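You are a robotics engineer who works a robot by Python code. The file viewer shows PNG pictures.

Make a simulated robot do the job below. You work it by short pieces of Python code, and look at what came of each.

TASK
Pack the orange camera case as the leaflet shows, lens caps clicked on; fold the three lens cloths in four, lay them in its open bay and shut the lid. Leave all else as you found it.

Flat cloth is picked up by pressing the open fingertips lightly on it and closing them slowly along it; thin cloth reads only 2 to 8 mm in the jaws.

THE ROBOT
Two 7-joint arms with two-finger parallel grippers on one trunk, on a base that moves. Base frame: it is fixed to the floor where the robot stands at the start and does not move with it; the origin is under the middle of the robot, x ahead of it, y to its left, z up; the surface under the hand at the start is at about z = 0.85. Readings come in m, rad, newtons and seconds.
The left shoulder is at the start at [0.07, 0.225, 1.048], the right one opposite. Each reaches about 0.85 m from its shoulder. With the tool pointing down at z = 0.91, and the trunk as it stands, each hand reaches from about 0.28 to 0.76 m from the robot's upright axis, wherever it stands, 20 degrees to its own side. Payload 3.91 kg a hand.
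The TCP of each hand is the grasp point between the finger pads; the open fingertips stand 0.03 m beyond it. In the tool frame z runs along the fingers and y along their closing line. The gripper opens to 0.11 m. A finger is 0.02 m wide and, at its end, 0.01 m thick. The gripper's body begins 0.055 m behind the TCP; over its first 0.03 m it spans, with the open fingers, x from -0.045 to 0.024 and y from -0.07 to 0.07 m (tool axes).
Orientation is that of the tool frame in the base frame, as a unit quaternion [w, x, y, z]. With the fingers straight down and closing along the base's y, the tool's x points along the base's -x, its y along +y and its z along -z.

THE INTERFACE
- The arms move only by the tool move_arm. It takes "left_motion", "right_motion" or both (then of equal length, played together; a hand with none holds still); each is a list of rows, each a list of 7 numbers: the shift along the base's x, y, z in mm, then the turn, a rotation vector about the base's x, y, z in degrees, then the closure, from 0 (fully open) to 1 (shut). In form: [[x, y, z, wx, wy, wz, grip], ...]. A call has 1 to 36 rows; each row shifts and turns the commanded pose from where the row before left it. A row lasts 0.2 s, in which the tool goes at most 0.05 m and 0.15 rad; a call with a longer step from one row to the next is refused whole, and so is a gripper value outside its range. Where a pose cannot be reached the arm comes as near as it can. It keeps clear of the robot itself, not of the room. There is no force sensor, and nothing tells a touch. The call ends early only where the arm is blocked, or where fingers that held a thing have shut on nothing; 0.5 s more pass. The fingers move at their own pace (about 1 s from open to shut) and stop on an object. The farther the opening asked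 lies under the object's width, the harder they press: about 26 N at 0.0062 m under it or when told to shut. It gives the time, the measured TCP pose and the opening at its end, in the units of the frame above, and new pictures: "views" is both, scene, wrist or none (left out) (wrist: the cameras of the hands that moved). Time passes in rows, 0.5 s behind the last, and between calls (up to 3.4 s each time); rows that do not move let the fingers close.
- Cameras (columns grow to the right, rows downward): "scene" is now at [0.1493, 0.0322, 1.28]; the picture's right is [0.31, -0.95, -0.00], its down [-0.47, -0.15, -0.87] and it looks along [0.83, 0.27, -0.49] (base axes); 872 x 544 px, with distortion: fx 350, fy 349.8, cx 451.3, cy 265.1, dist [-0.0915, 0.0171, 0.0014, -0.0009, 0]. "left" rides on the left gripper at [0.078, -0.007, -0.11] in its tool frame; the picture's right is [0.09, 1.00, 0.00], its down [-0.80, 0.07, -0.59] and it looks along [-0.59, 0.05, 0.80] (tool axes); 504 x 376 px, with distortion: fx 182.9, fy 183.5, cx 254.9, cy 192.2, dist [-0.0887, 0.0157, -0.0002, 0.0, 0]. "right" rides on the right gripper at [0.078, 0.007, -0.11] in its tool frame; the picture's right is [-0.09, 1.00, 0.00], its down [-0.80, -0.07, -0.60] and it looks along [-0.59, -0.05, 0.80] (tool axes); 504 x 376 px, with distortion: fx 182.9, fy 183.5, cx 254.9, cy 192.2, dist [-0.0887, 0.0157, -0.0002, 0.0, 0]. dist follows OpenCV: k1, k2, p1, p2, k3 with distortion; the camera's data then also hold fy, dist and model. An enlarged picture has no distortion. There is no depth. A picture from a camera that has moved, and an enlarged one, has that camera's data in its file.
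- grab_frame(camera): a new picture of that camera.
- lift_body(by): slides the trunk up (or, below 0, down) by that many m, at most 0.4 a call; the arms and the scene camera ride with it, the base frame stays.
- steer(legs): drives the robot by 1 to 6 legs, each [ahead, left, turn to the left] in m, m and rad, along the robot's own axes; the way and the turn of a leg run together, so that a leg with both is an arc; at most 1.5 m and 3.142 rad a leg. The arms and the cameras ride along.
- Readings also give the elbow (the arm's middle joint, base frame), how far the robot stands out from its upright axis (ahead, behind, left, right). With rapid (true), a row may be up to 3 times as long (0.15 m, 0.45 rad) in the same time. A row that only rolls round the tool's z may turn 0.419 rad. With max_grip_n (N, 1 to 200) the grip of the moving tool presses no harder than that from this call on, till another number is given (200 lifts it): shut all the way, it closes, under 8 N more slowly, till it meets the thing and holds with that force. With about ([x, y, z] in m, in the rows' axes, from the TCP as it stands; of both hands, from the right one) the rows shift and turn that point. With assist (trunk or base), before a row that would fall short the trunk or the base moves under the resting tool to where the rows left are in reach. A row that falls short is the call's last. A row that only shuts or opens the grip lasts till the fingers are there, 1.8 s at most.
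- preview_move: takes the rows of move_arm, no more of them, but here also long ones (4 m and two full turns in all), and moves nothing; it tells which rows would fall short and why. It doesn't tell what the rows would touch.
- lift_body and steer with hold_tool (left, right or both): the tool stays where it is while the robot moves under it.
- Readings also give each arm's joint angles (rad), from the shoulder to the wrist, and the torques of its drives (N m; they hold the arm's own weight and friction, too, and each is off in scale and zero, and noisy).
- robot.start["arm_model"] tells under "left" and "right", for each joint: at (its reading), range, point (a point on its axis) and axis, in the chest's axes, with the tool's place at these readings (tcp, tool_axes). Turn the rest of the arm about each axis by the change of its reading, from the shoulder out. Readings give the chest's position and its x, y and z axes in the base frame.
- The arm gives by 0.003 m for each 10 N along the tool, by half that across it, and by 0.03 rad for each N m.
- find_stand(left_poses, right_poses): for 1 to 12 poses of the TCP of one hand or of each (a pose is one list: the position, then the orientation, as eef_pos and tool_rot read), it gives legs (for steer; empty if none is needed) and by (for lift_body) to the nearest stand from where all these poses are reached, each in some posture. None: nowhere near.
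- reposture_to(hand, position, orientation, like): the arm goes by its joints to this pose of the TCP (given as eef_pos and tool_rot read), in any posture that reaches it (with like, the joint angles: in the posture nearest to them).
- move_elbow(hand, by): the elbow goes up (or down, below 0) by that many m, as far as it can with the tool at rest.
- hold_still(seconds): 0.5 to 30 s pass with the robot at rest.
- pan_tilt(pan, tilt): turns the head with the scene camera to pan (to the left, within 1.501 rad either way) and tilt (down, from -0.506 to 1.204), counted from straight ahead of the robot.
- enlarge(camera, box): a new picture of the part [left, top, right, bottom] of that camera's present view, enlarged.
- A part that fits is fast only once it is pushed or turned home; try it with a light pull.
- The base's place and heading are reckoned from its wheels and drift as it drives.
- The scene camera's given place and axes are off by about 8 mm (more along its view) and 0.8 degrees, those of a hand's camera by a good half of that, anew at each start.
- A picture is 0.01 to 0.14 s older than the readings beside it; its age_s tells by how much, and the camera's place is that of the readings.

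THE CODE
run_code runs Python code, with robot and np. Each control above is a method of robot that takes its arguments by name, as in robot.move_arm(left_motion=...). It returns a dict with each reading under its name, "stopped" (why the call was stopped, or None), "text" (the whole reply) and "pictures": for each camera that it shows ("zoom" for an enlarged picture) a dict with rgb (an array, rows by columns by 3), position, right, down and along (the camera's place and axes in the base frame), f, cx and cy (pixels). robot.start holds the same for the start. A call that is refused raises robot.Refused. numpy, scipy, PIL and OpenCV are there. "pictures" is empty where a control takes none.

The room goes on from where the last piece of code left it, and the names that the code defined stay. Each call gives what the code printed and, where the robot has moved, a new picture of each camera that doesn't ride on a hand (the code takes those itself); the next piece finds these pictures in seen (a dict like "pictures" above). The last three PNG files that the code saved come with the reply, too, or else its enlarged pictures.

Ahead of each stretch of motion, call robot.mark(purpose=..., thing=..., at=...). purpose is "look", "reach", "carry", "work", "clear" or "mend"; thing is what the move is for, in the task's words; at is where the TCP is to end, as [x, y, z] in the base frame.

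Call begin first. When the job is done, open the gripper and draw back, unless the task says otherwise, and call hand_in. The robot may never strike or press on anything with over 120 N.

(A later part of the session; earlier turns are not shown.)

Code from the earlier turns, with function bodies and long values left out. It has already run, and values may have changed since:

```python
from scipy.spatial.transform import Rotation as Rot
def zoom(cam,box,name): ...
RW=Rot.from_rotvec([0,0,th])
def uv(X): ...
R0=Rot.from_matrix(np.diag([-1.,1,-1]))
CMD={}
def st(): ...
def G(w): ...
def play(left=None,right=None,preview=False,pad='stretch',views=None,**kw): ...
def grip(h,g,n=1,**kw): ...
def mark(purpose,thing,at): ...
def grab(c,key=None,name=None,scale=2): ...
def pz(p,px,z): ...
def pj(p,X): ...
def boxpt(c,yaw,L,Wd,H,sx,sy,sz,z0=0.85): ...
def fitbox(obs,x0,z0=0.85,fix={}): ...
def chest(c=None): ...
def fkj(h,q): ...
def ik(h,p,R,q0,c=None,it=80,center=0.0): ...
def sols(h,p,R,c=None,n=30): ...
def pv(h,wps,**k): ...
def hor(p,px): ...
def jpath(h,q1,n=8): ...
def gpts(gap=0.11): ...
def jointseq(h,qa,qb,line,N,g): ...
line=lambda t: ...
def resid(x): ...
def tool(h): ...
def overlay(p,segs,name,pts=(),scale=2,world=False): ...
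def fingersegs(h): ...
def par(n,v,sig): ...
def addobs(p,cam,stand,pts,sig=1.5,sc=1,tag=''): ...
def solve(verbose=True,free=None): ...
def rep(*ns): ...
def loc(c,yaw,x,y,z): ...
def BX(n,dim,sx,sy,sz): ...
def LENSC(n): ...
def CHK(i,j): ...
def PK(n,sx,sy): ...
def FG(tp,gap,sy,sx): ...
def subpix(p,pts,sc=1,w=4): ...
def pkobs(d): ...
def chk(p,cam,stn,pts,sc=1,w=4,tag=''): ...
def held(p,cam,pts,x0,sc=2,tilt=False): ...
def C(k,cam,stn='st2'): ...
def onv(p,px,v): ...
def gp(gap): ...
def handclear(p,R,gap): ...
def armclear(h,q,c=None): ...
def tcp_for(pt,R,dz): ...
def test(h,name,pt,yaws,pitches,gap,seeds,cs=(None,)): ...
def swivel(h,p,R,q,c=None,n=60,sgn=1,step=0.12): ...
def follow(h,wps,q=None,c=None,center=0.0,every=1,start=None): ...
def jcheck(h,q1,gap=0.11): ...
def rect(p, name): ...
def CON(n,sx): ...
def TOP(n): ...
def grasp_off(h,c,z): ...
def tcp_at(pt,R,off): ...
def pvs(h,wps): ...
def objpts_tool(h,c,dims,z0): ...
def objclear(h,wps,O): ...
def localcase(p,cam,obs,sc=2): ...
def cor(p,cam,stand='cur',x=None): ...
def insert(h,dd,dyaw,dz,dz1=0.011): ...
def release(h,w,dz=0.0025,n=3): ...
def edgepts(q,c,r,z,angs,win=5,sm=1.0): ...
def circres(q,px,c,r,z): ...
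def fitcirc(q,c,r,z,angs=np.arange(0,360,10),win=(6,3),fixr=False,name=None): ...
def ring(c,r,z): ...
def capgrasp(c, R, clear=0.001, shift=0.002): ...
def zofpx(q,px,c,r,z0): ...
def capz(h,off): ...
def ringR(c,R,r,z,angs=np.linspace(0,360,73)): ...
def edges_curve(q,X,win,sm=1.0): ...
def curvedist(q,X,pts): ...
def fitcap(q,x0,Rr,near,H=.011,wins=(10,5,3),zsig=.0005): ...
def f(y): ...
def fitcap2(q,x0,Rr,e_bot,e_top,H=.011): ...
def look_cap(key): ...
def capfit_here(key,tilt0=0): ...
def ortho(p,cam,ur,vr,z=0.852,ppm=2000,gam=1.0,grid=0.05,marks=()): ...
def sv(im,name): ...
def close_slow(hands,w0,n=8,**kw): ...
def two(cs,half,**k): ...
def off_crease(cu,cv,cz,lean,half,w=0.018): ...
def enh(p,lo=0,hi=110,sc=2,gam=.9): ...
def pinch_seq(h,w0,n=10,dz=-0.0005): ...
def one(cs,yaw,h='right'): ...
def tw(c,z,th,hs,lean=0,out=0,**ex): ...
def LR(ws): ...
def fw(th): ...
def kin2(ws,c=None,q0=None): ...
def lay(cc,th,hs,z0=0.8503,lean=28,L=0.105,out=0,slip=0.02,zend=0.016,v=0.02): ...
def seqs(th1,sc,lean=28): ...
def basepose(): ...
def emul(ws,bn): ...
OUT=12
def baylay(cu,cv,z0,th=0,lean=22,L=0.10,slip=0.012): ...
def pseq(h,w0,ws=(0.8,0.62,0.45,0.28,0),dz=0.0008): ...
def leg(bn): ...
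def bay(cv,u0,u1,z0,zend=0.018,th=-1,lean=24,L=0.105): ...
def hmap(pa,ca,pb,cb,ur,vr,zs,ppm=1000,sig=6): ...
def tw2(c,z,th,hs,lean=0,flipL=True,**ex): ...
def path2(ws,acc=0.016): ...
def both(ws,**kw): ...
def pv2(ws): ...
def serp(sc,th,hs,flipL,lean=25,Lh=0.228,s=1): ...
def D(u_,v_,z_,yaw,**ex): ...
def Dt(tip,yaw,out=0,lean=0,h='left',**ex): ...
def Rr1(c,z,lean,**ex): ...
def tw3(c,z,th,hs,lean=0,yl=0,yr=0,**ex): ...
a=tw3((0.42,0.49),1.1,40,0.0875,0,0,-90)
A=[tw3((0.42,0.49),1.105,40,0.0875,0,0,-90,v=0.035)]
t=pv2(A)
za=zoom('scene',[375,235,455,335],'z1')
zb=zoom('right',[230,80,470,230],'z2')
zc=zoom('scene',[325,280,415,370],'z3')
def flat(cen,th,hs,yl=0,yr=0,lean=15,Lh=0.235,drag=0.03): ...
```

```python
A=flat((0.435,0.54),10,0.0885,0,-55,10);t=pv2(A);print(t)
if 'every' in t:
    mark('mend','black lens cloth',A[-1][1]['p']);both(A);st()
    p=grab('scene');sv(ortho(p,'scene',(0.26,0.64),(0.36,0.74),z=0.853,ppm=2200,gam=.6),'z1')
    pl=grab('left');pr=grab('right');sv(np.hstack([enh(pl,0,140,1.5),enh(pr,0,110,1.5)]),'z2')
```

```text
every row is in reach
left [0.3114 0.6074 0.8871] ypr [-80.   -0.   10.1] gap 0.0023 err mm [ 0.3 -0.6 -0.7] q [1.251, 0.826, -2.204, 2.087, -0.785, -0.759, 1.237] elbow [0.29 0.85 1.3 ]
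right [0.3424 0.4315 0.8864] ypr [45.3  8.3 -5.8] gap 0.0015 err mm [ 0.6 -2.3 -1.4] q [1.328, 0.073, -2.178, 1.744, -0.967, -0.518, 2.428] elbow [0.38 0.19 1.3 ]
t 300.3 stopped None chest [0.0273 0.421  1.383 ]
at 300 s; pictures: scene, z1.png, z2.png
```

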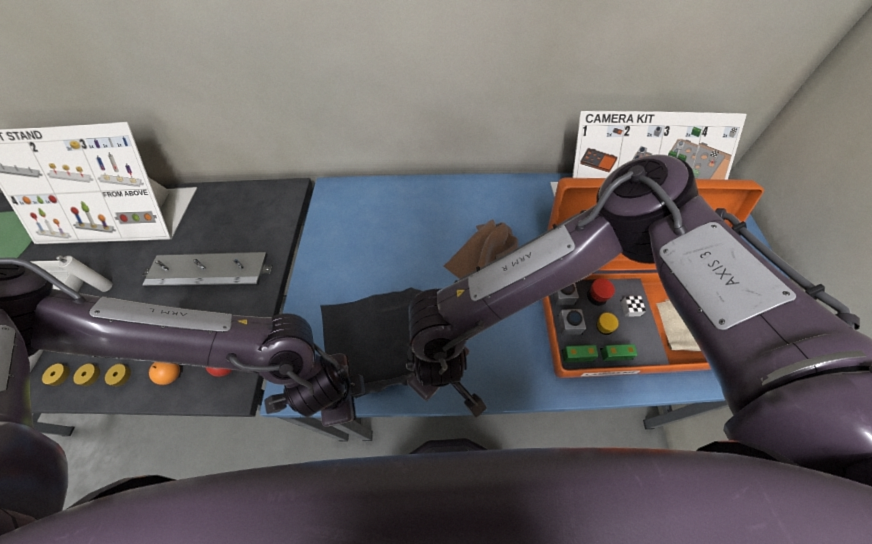

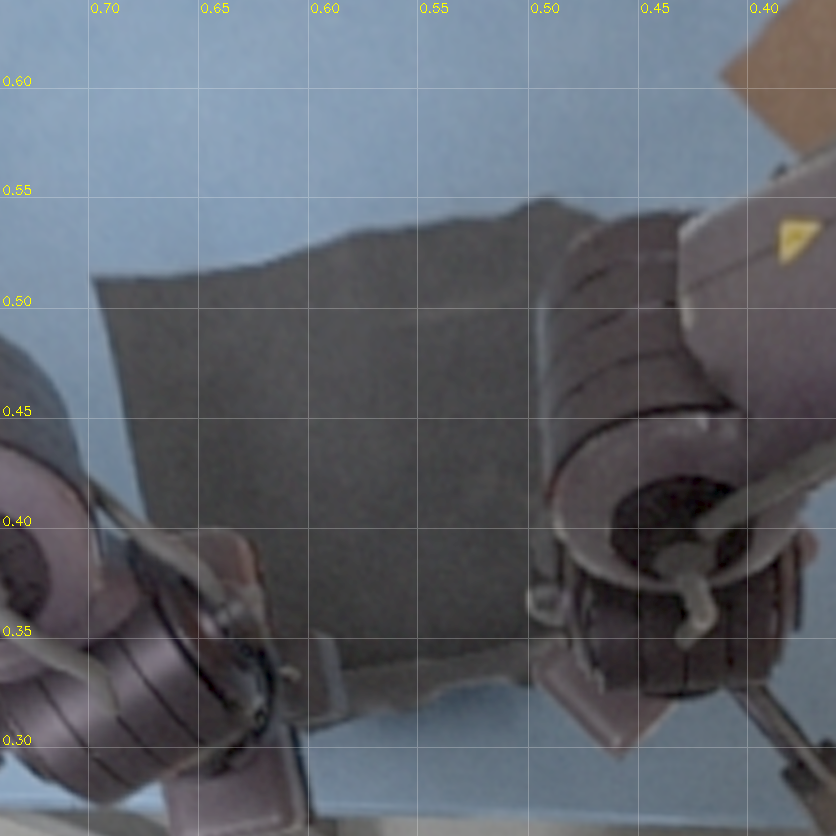

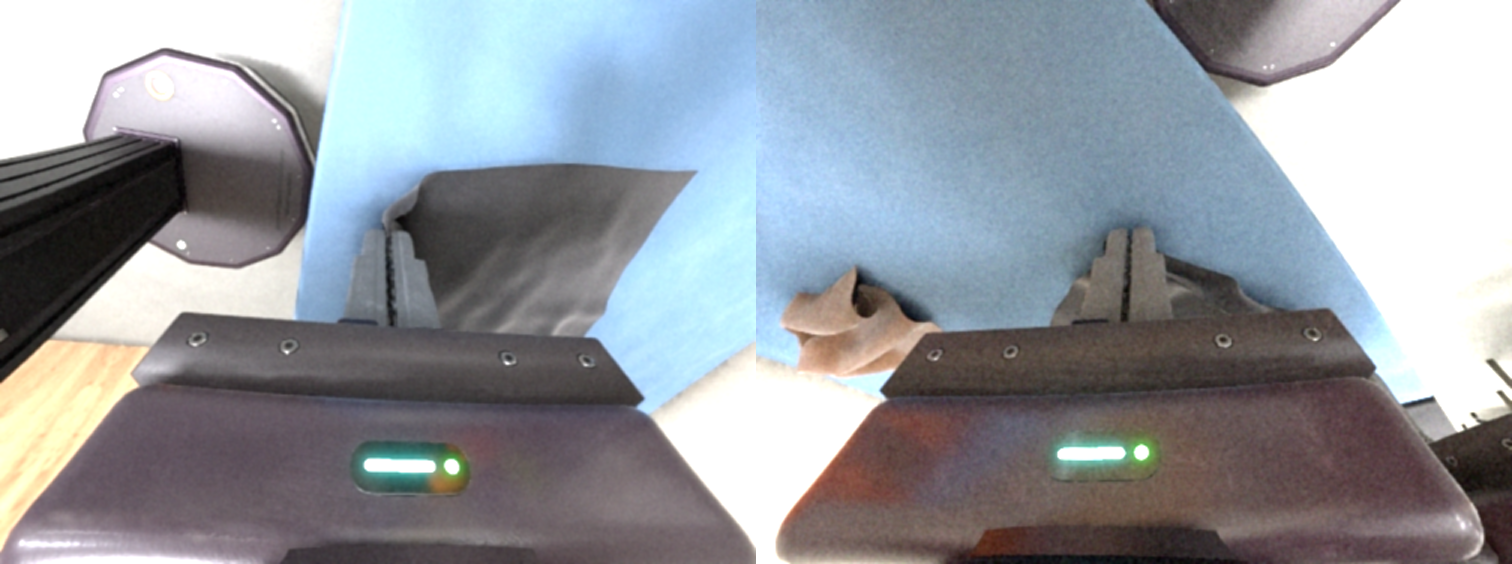

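```python
mark('clear','black lens cloth',(0.40,0.70,0.98))
play(left=[(CMD['left'][0],CMD['left'][1],G(0.016))],right=[(CMD['right'][0],CMD['right'][1],G(0.016))])
A=[[dict(d=[-0.008,0.004,0.035],v=0.02,b=0.015),dict(d=[-0.004,-0.008,0.035])],[D(0.39,0.70,0.97,-80,g=G(0.046)),D(0.42,0.36,0.98,98,g=G(0.046))]]
both(A);st()
p=grab('scene','k1');pl=grab('left','k1l');pr=grab('right','k1r')
z1=zoom('scene',[310,270,470,410],'z1');sv(enh(z1,0,120,1.6),'z1')
sv(ortho(z1,'scene',(0.26,0.62),(0.37,0.73),z=0.853,ppm=2500,gam=.6),'z2');sv(np.hstack([enh(pl,0,140,1.5),enh(pr,0,110,1.5)]),'z3')
```

```text
left [0.3912 0.6986 0.9694] ypr [-80.2  -0.    0. ] gap 0.0452 err mm [ 1.2 -1.4 -0.6] q [1.538, 1.101, -2.073, 2.007, -1.084, -0.234, 1.019] elbow [0.24 0.91 1.37]
right [0.4202 0.3572 0.9788] ypr [98.2  0.1  0.1] gap 0.0456 err mm [ 0.2 -2.8 -1.2] q [1.703, 0.295, -2.211, 1.836, -0.955, -0.028, 1.354] elbow [0.38 0.12 1.41]
t 303.9 stopped None chest [0.0277 0.4207 1.3828]
at 304 s; pictures: scene, z1.png, z2.png, z3.png
```

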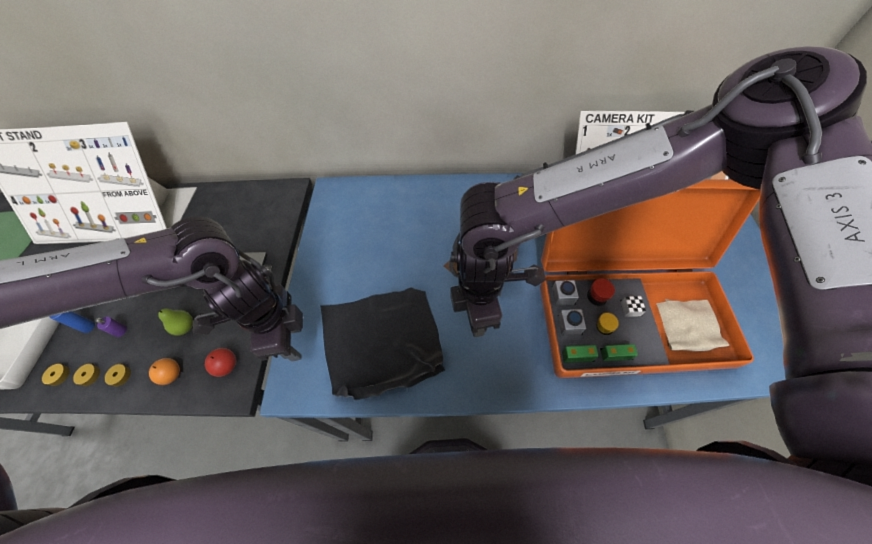

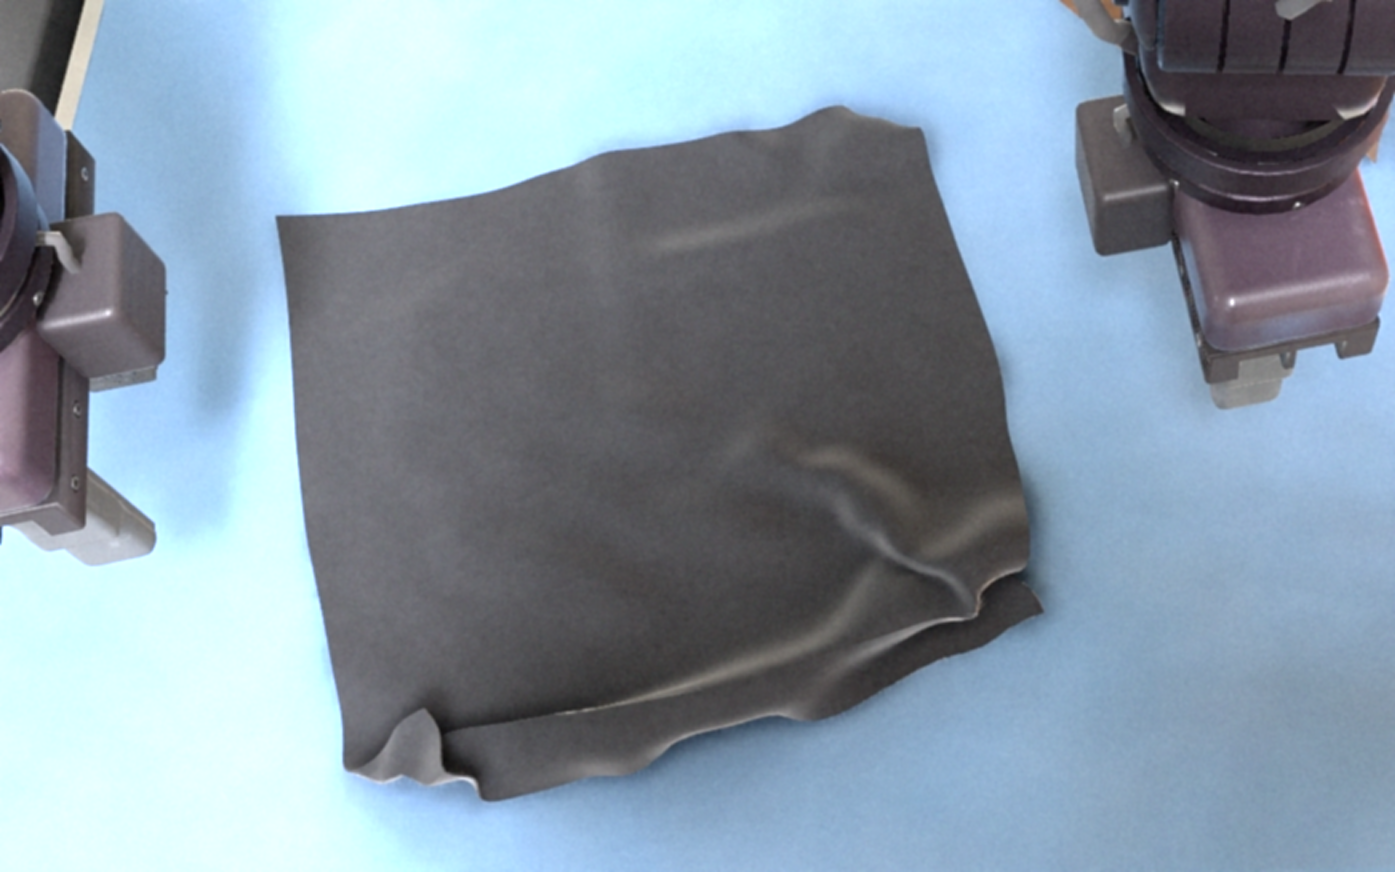

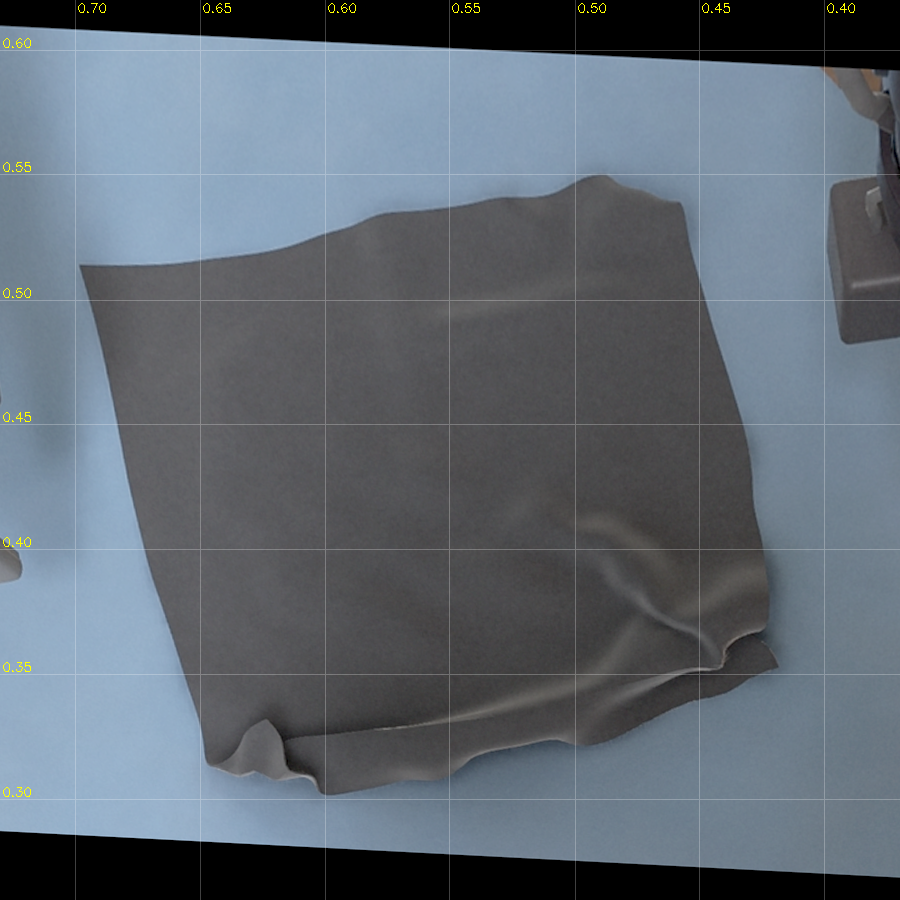

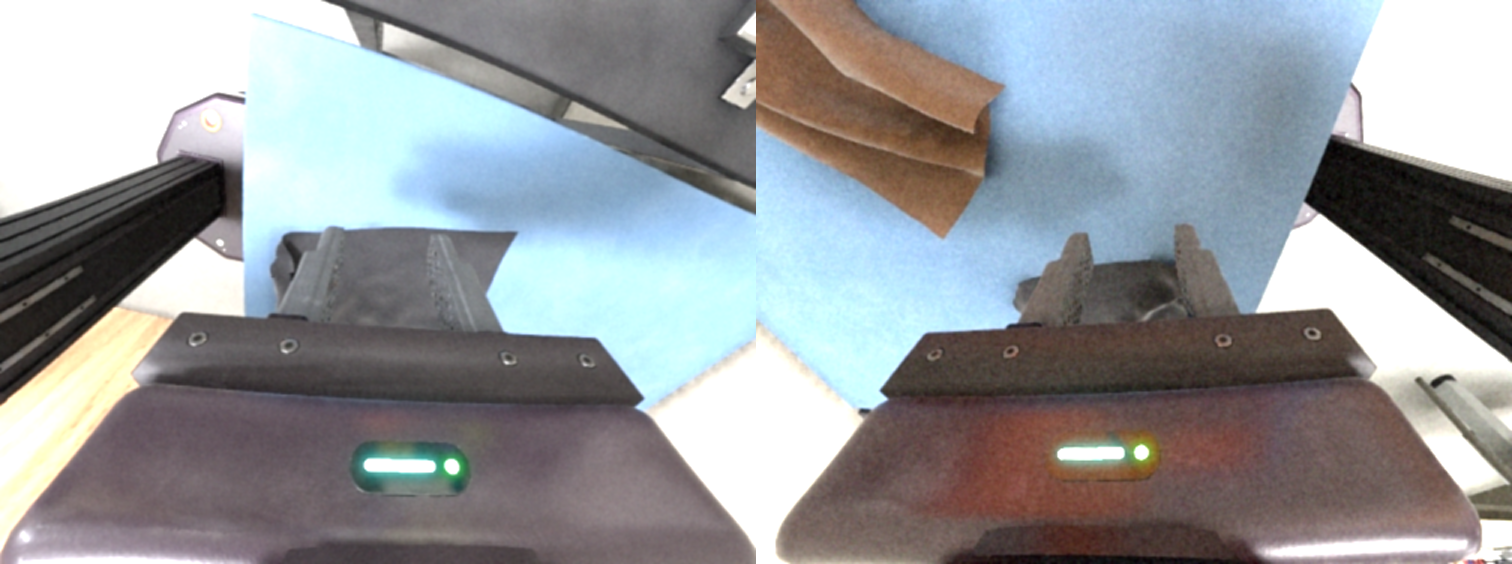

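```python
cK=np.array([0.4175,0.552]);thK=10.5;hs=0.095;w0=0.042
A=[tw(cK,0.89,thK,hs,g=G(w0),b=0.03),tw(cK,0.8485,thK,hs,g=G(w0),v=0.012)]
t=pv2(A);print(t)
if 'every' in t:
    mark('reach','black lens cloth',A[-1][0]['p']);both(A);st()
    mark('work','black lens cloth',A[-1][0]['p'])
    play(left=pseq('left',w0,dz=0),right=pseq('right',w0,dz=0),max_grip_n=14);st()
    pl=grab('left');pr=grab('right');sv(np.hstack([enh(pl,0,140,1.5),enh(pr,0,110,1.5)]),'z3')
```

```text
every row is in reach
left [0.4008 0.644  0.8806] ypr [-79.7  -0.    0.3] gap 0.0422 err mm [ 0.6 -1.4  2.1] q [1.328, 0.805, -2.112, 1.765, -0.887, -0.298, 1.079] elbow [0.3  0.85 1.32]
right [0.4355 0.457  0.8806] ypr [100.3   0.1   0.1] gap 0.0426 err mm [ 0.7 -1.6  2.1] q [1.403, -0.079, -2.232, 1.304, -0.901, -0.005, 1.264] elbow [0.38 0.24 1.32]
t 305.8 stopped None chest [0.0265 0.4207 1.3847]
left [0.402  0.6436 0.8806] ypr [-79.6  -0.1   0.4] gap 0.0019 err mm [ 1.8 -1.8  2.1] q [1.328, 0.803, -2.108, 1.765, -0.888, -0.304, 1.082] elbow [0.3  0.85 1.32]
right [0.4357 0.4569 0.8806] ypr [100.4  -0.    0. ] gap 0.0023 err mm [ 0.9 -1.7  2.1] q [1.405, -0.082, -2.232, 1.302, -0.904, -0.005, 1.264] elbow [0.38 0.24 1.32]
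t 309.7 stopped None chest [0.0262 0.4206 1.3841]
at 310 s; pictures: scene, z3.png
```

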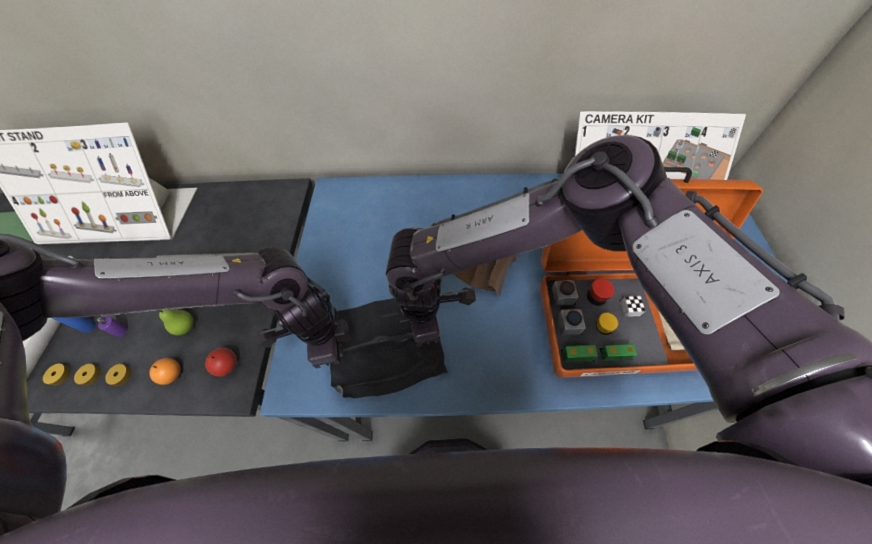

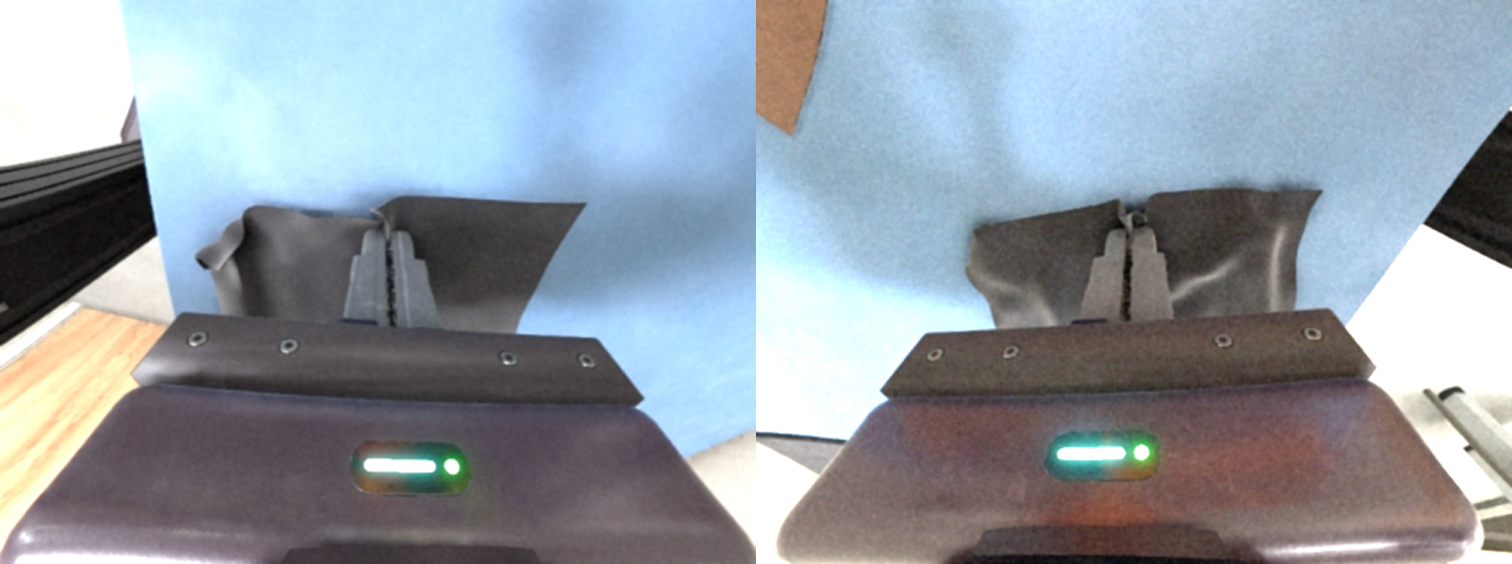

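```python
th1=40;sc=np.array([0.425,0.525]);f1=fw(th1);hs=0.0955
up=[tw(cK+[0.003,-0.002],0.945,thK+2,hs,v=0.03,b=0.03),tw(sc+f1*0.085,0.982,th1,hs,v=0.035)]
cc=sc-f1*0.05;ly=lay(cc,th1,hs,lean=28,slip=0.025)
t=pv2(up+ly);print(t)
if 'every' in t:
    both(up);st()
    z1=zoom('left',[195,75,325,195],'z1');z2=zoom('right',[185,75,315,195],'z2');sv(np.hstack([enh(z1,0,120,1.5),enh(z2,0,90,1.5)]),'z1')
    z3=zoom('scene',[310,240,470,370],'z3');sv(enh(z3,0,120,1.5),'z3')
```

```text
every row is in reach
left [0.4296 0.6515 1.0115] ypr [-50.2   0.   -0.1] gap 0.0019 err mm [ 0.9 -1.3 -0.5] q [1.581, 0.939, -1.955, 1.967, -1.218, -0.14, 1.693] elbow [0.28 0.88 1.38]
right [0.5521 0.5042 1.0106] ypr [130.    0.2   0.1] gap 0.0019 err mm [ 0.6 -2.3 -1.4] q [1.599, -0.253, -2.128, 0.904, -1.122, 0.36, 0.539] elbow [0.38 0.29 1.38]
t 312.3 stopped None chest [0.0285 0.4215 1.3832]
at 313 s; pictures: scene, z2.png, z1.png, z3.png
```

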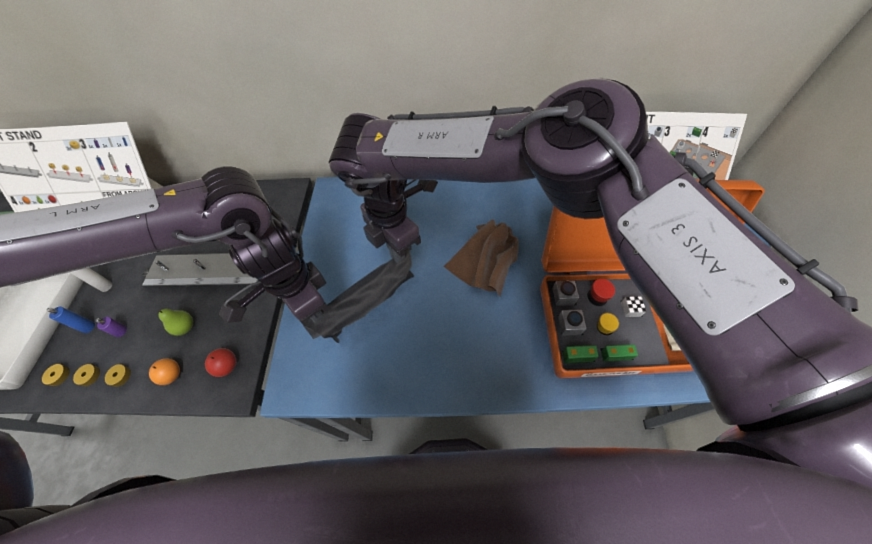

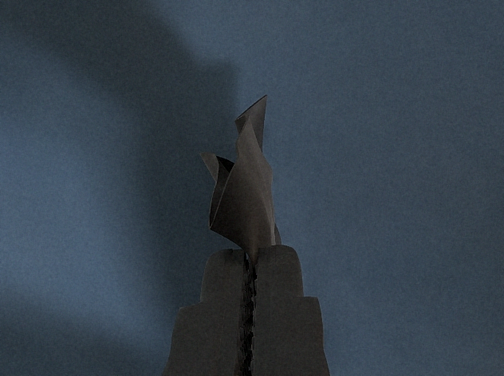

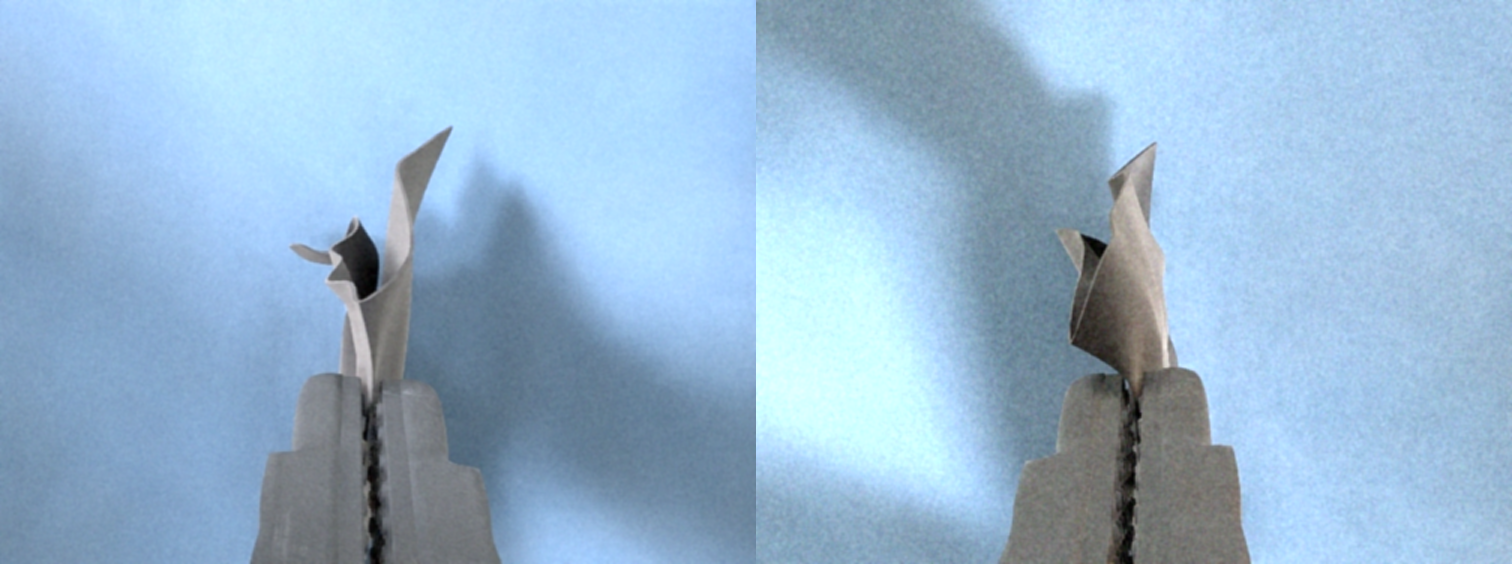

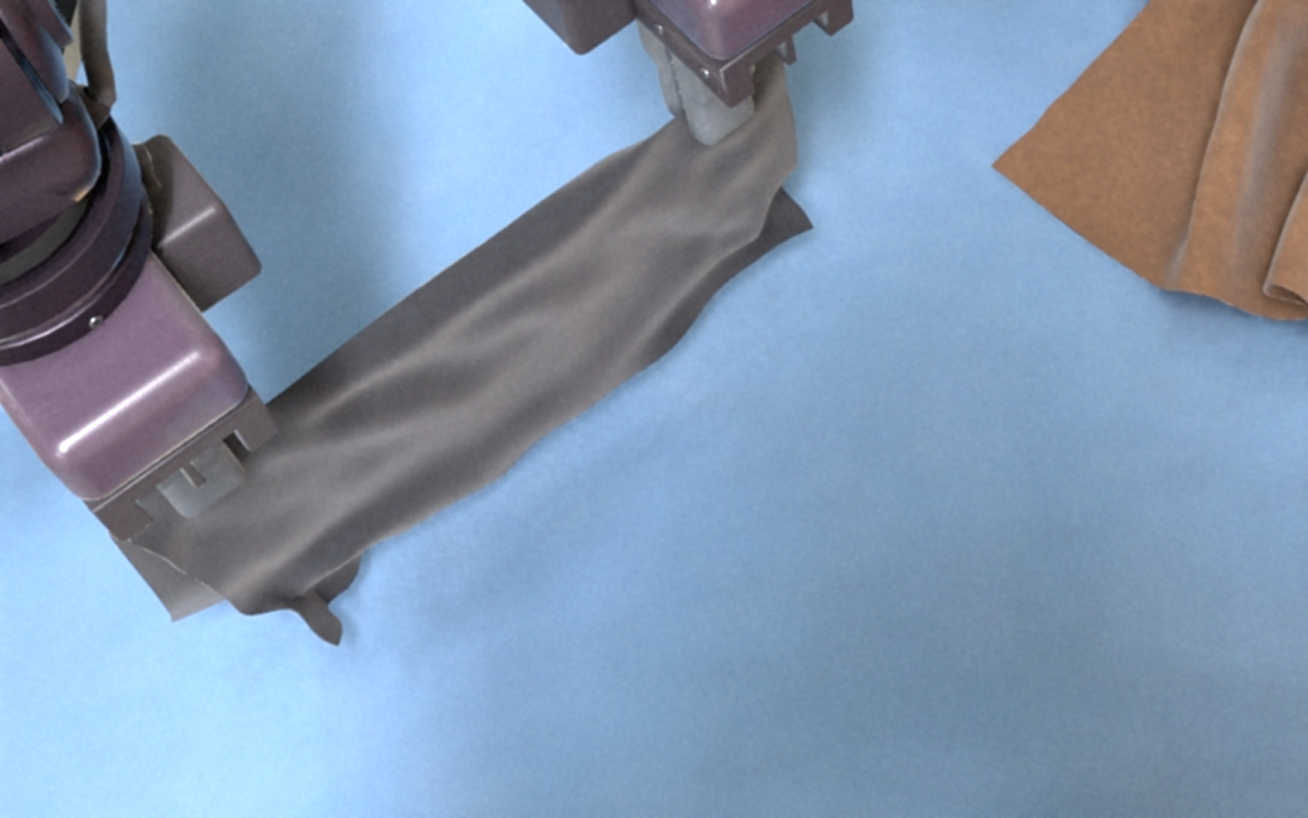

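```python
ly=lay(cc,th1,hs,lean=28,slip=0.03,L=0.103)
mark('work','black lens cloth',ly[-1][0]['p']);both(ly);st()
mark('clear','black lens cloth',tw(cc+f1*0.01,0.94,th1-12,hs+0.02,3)[0]['p'])
play(left=[(CMD['left'][0],CMD['left'][1],G(0.016))],right=[(CMD['right'][0],CMD['right'][1],G(0.016))])
both([tw(cc-f1*0.016,0.893,th1,hs,23,v=0.02,b=0.015),tw(cc+f1*0.015,0.945,th1-14,hs+0.015,3,g=G(0.045))]);st()
pl=grab('left','k2l');pr=grab('right','k2r');p=grab('scene','k2')
z1=zoom('scene',[310,270,470,410],'z1');sv(enh(z1,0,120,1.5),'z1')
sv(np.hstack([ortho(pl,'left',(0.27,0.58),(0.36,0.70),z=0.854,ppm=2200,gam=.6),ortho(pr,'right',(0.27,0.58),(0.36,0.70),z=0.854,ppm=2200,gam=.5)]),'z2')
sv(ortho(z1,'scene',(0.27,0.58),(0.36,0.70),z=0.854,ppm=2200,gam=.6),'z3')
```

```text
left [0.3156 0.555  0.8924] ypr [-50.2  -0.4  28. ] gap 0.0019 err mm [ 1.1 -1.9 -0.4] q [1.229, 0.152, -2.271, 1.895, -1.466, -0.827, 2.717] elbow [0.37 0.68 1.27]
right [0.4376 0.4074 0.8909] ypr [130.    0.1 -27.7] gap 0.0019 err mm [ 0.3 -3.2 -1.9] q [1.299, 0.433, -2.185, 1.761, -0.394, -0.593, 0.351] elbow [0.36 0.09 1.3 ]
t 316.4 stopped None chest [0.0279 0.4193 1.3835]
left [0.3496 0.5995 0.9749] ypr [-64.   -0.1   3.1] gap 0.046 err mm [ 1.2 -1.7 -0.1] q [1.578, 0.787, -2.162, 2.175, -1.077, -0.374, 1.758] elbow [0.31 0.85 1.37]
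right [0.4455 0.4003 0.9735] ypr [116.1   0.3  -2.7] gap 0.046 err mm [ 0.3 -2.2 -1.5] q [1.447, 0.286, -1.906, 1.653, -1.175, -0.185, 0.902] elbow [0.38 0.13 1.34]
t 319.5 stopped None chest [0.028  0.4205 1.3839]
at 320 s; pictures: scene, z1.png, z2.png, z3.png
```

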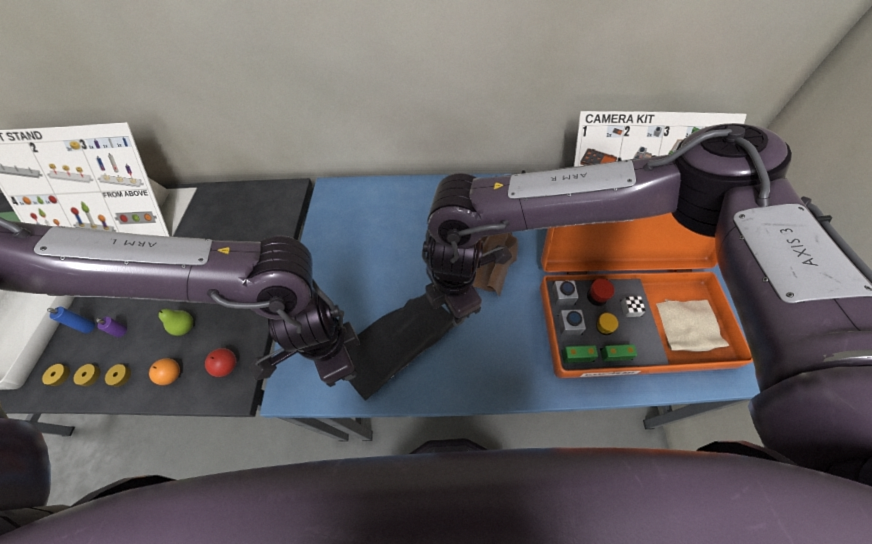

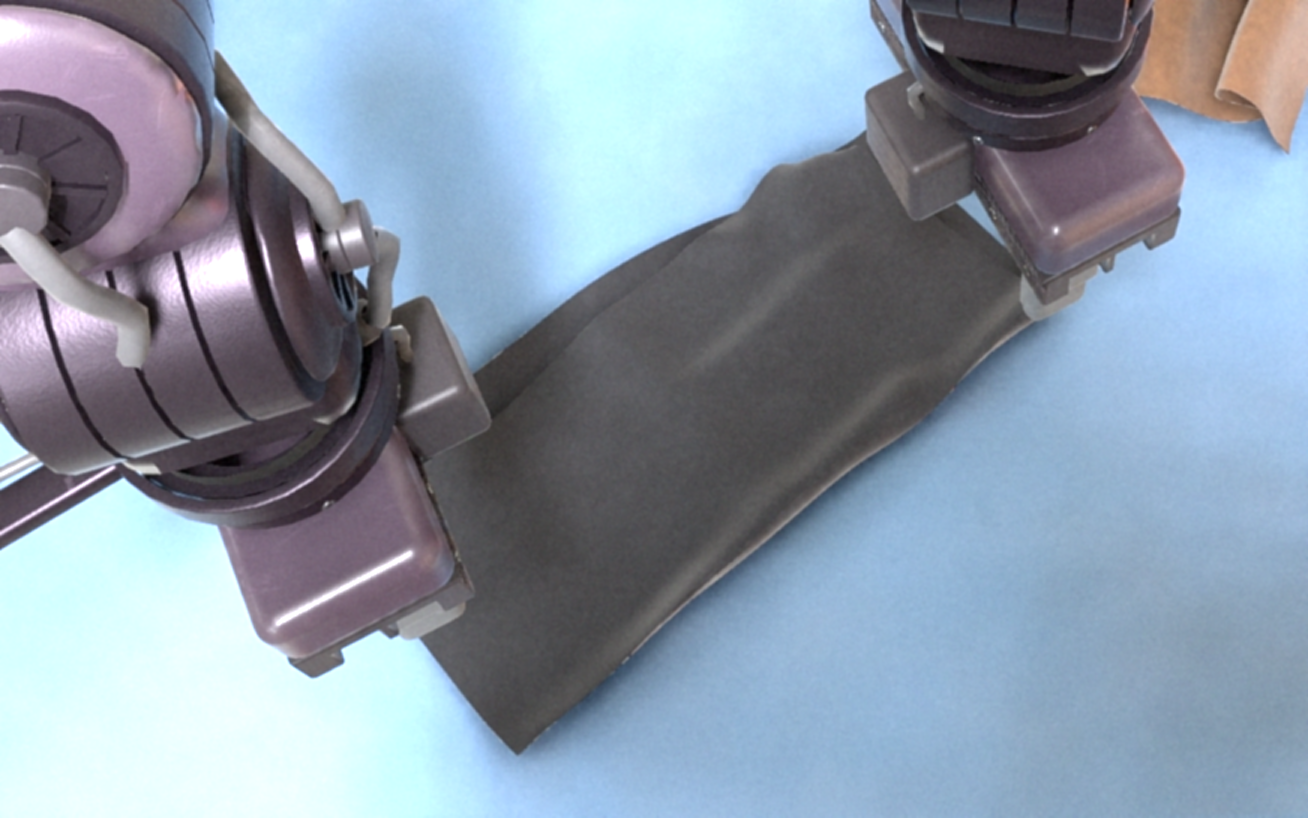

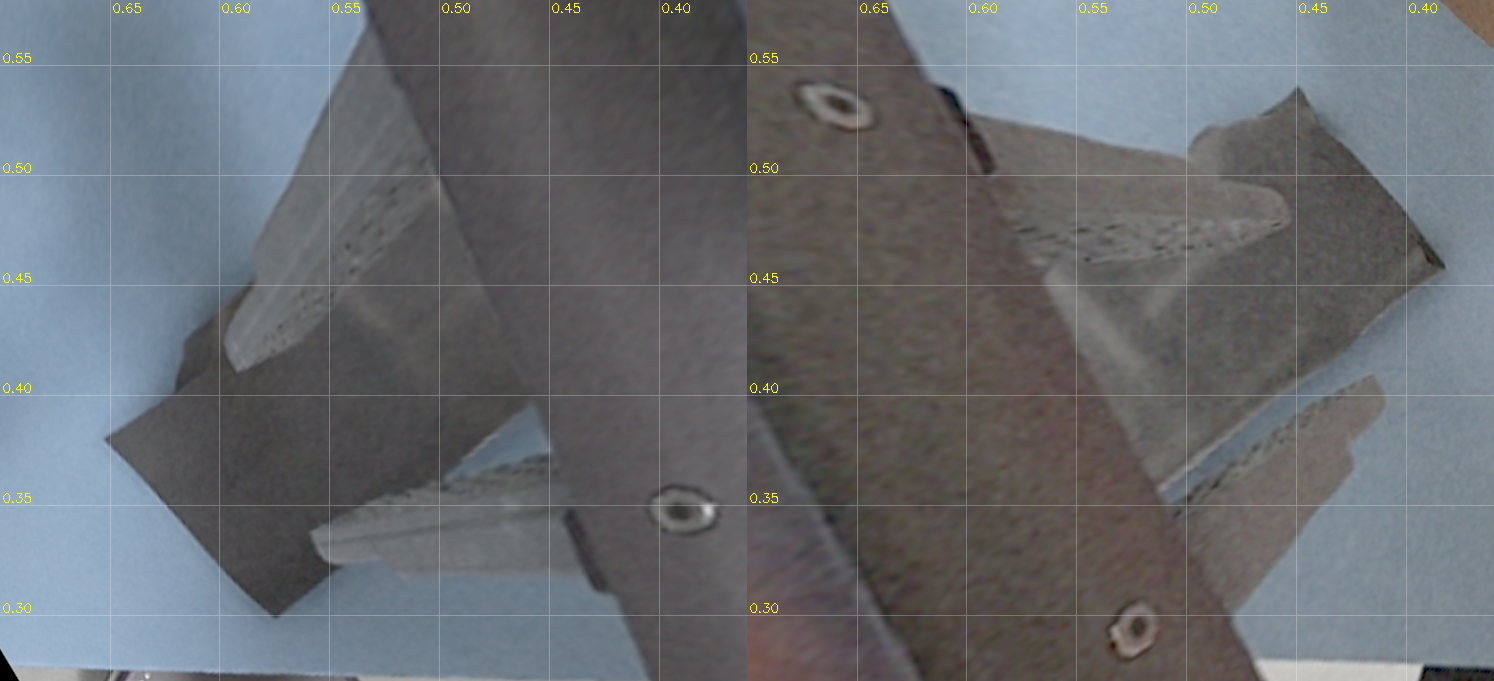

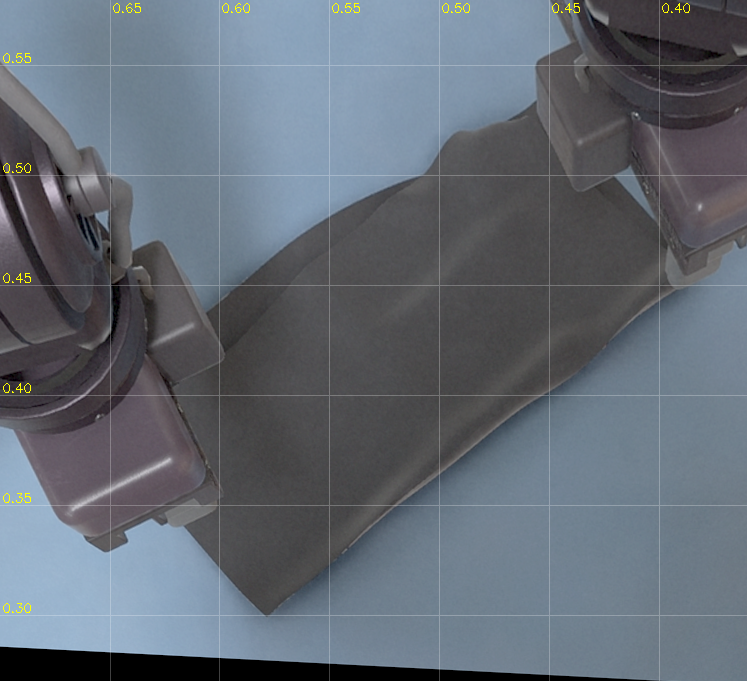

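```python
c2=np.array([0.419,0.520]);th2=-50;w0=0.05;hs2=0.040
A=[tw(c2+[-0.005,-0.003],0.925,-12,0.072,0,7,g=G(w0),b=0.05),tw(c2,0.885,th2,hs2,0,OUT,g=G(w0),b=0.02),tw(c2,0.8505,th2,hs2,0,OUT,g=G(w0),v=0.012)]
t=pv2(A);print(t)
if 'every' in t:
    mark('reach','black lens cloth',A[-1][0]['p']);both(A);st()
    pl=grab('left');pr=grab('right');sv(np.hstack([enh(pl,0,140,1.5),enh(pr,0,110,1.5)]),'z1')
```

```text
every row is in reach
left [0.4555 0.5481 0.8824] ypr [-139.8   12.1    0.2] gap 0.0502 err mm [ 1.1 -1.6  2.6] q [1.429, 0.435, -2.222, 1.45, -0.812, 0.155, 0.169] elbow [0.37 0.76 1.33]
right [0.3839 0.4876 0.882 ] ypr [40.1 12.2  0.1] gap 0.0486 err mm [ 0.4 -2.7  2.2] q [1.049, 0.148, -1.815, 1.517, -1.0, -0.616, 2.105] elbow [0.35 0.17 1.23]
t 323.0 stopped None chest [0.0268 0.4198 1.3838]
at 323 s; pictures: scene, z1.png
```

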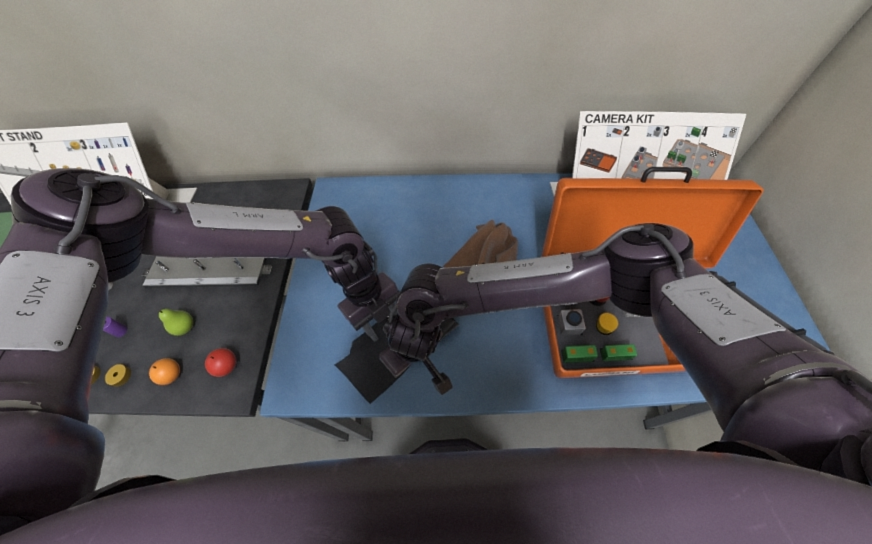

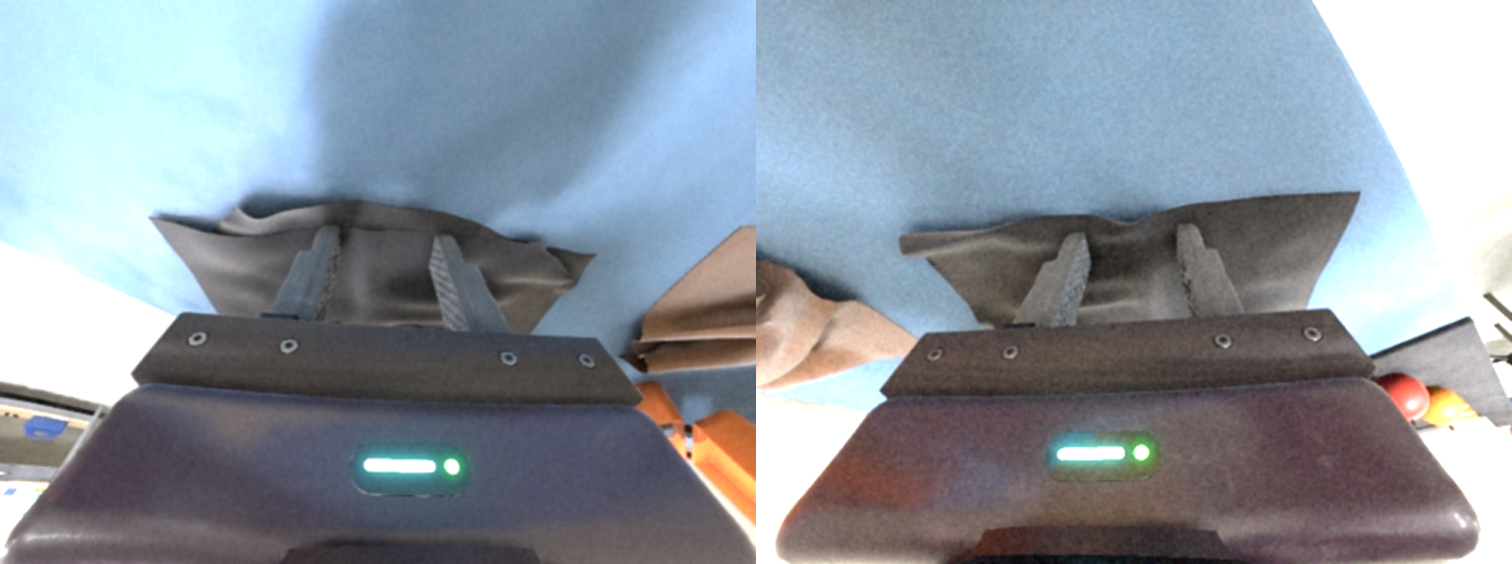

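```python
mark('work','black lens cloth',uv(CMD['left'][0]))
play(left=pseq('left',w0,dz=0.0003),right=pseq('right',w0,dz=0.0003),max_grip_n=10);st()
z1=zoom('left',[110,110,400,220],'z1');z2=zoom('right',[100,110,400,220],'z2');sv(enh(z1,0,110,2.5),'z1');sv(enh(z2,0,80,2.5),'z2')
```

```text
left [0.4555 0.5481 0.8823] ypr [-140.3   12.     0.6] gap 0.0106 err mm [ 1.1 -1.6  2.2] q [1.431, 0.436, -2.22, 1.454, -0.81, 0.152, 0.162] elbow [0.37 0.76 1.33]
right [0.3838 0.489  0.882 ] ypr [40.2 12.4 -0.1] gap 0.0027 err mm [ 0.2 -1.3  1.9] q [1.047, 0.143, -1.813, 1.517, -1.005, -0.625, 2.107] elbow [0.35 0.17 1.23]
t 327.3 stopped None chest [0.0266 0.42   1.3833]
at 327 s; pictures: scene, z1.png, z2.png
```

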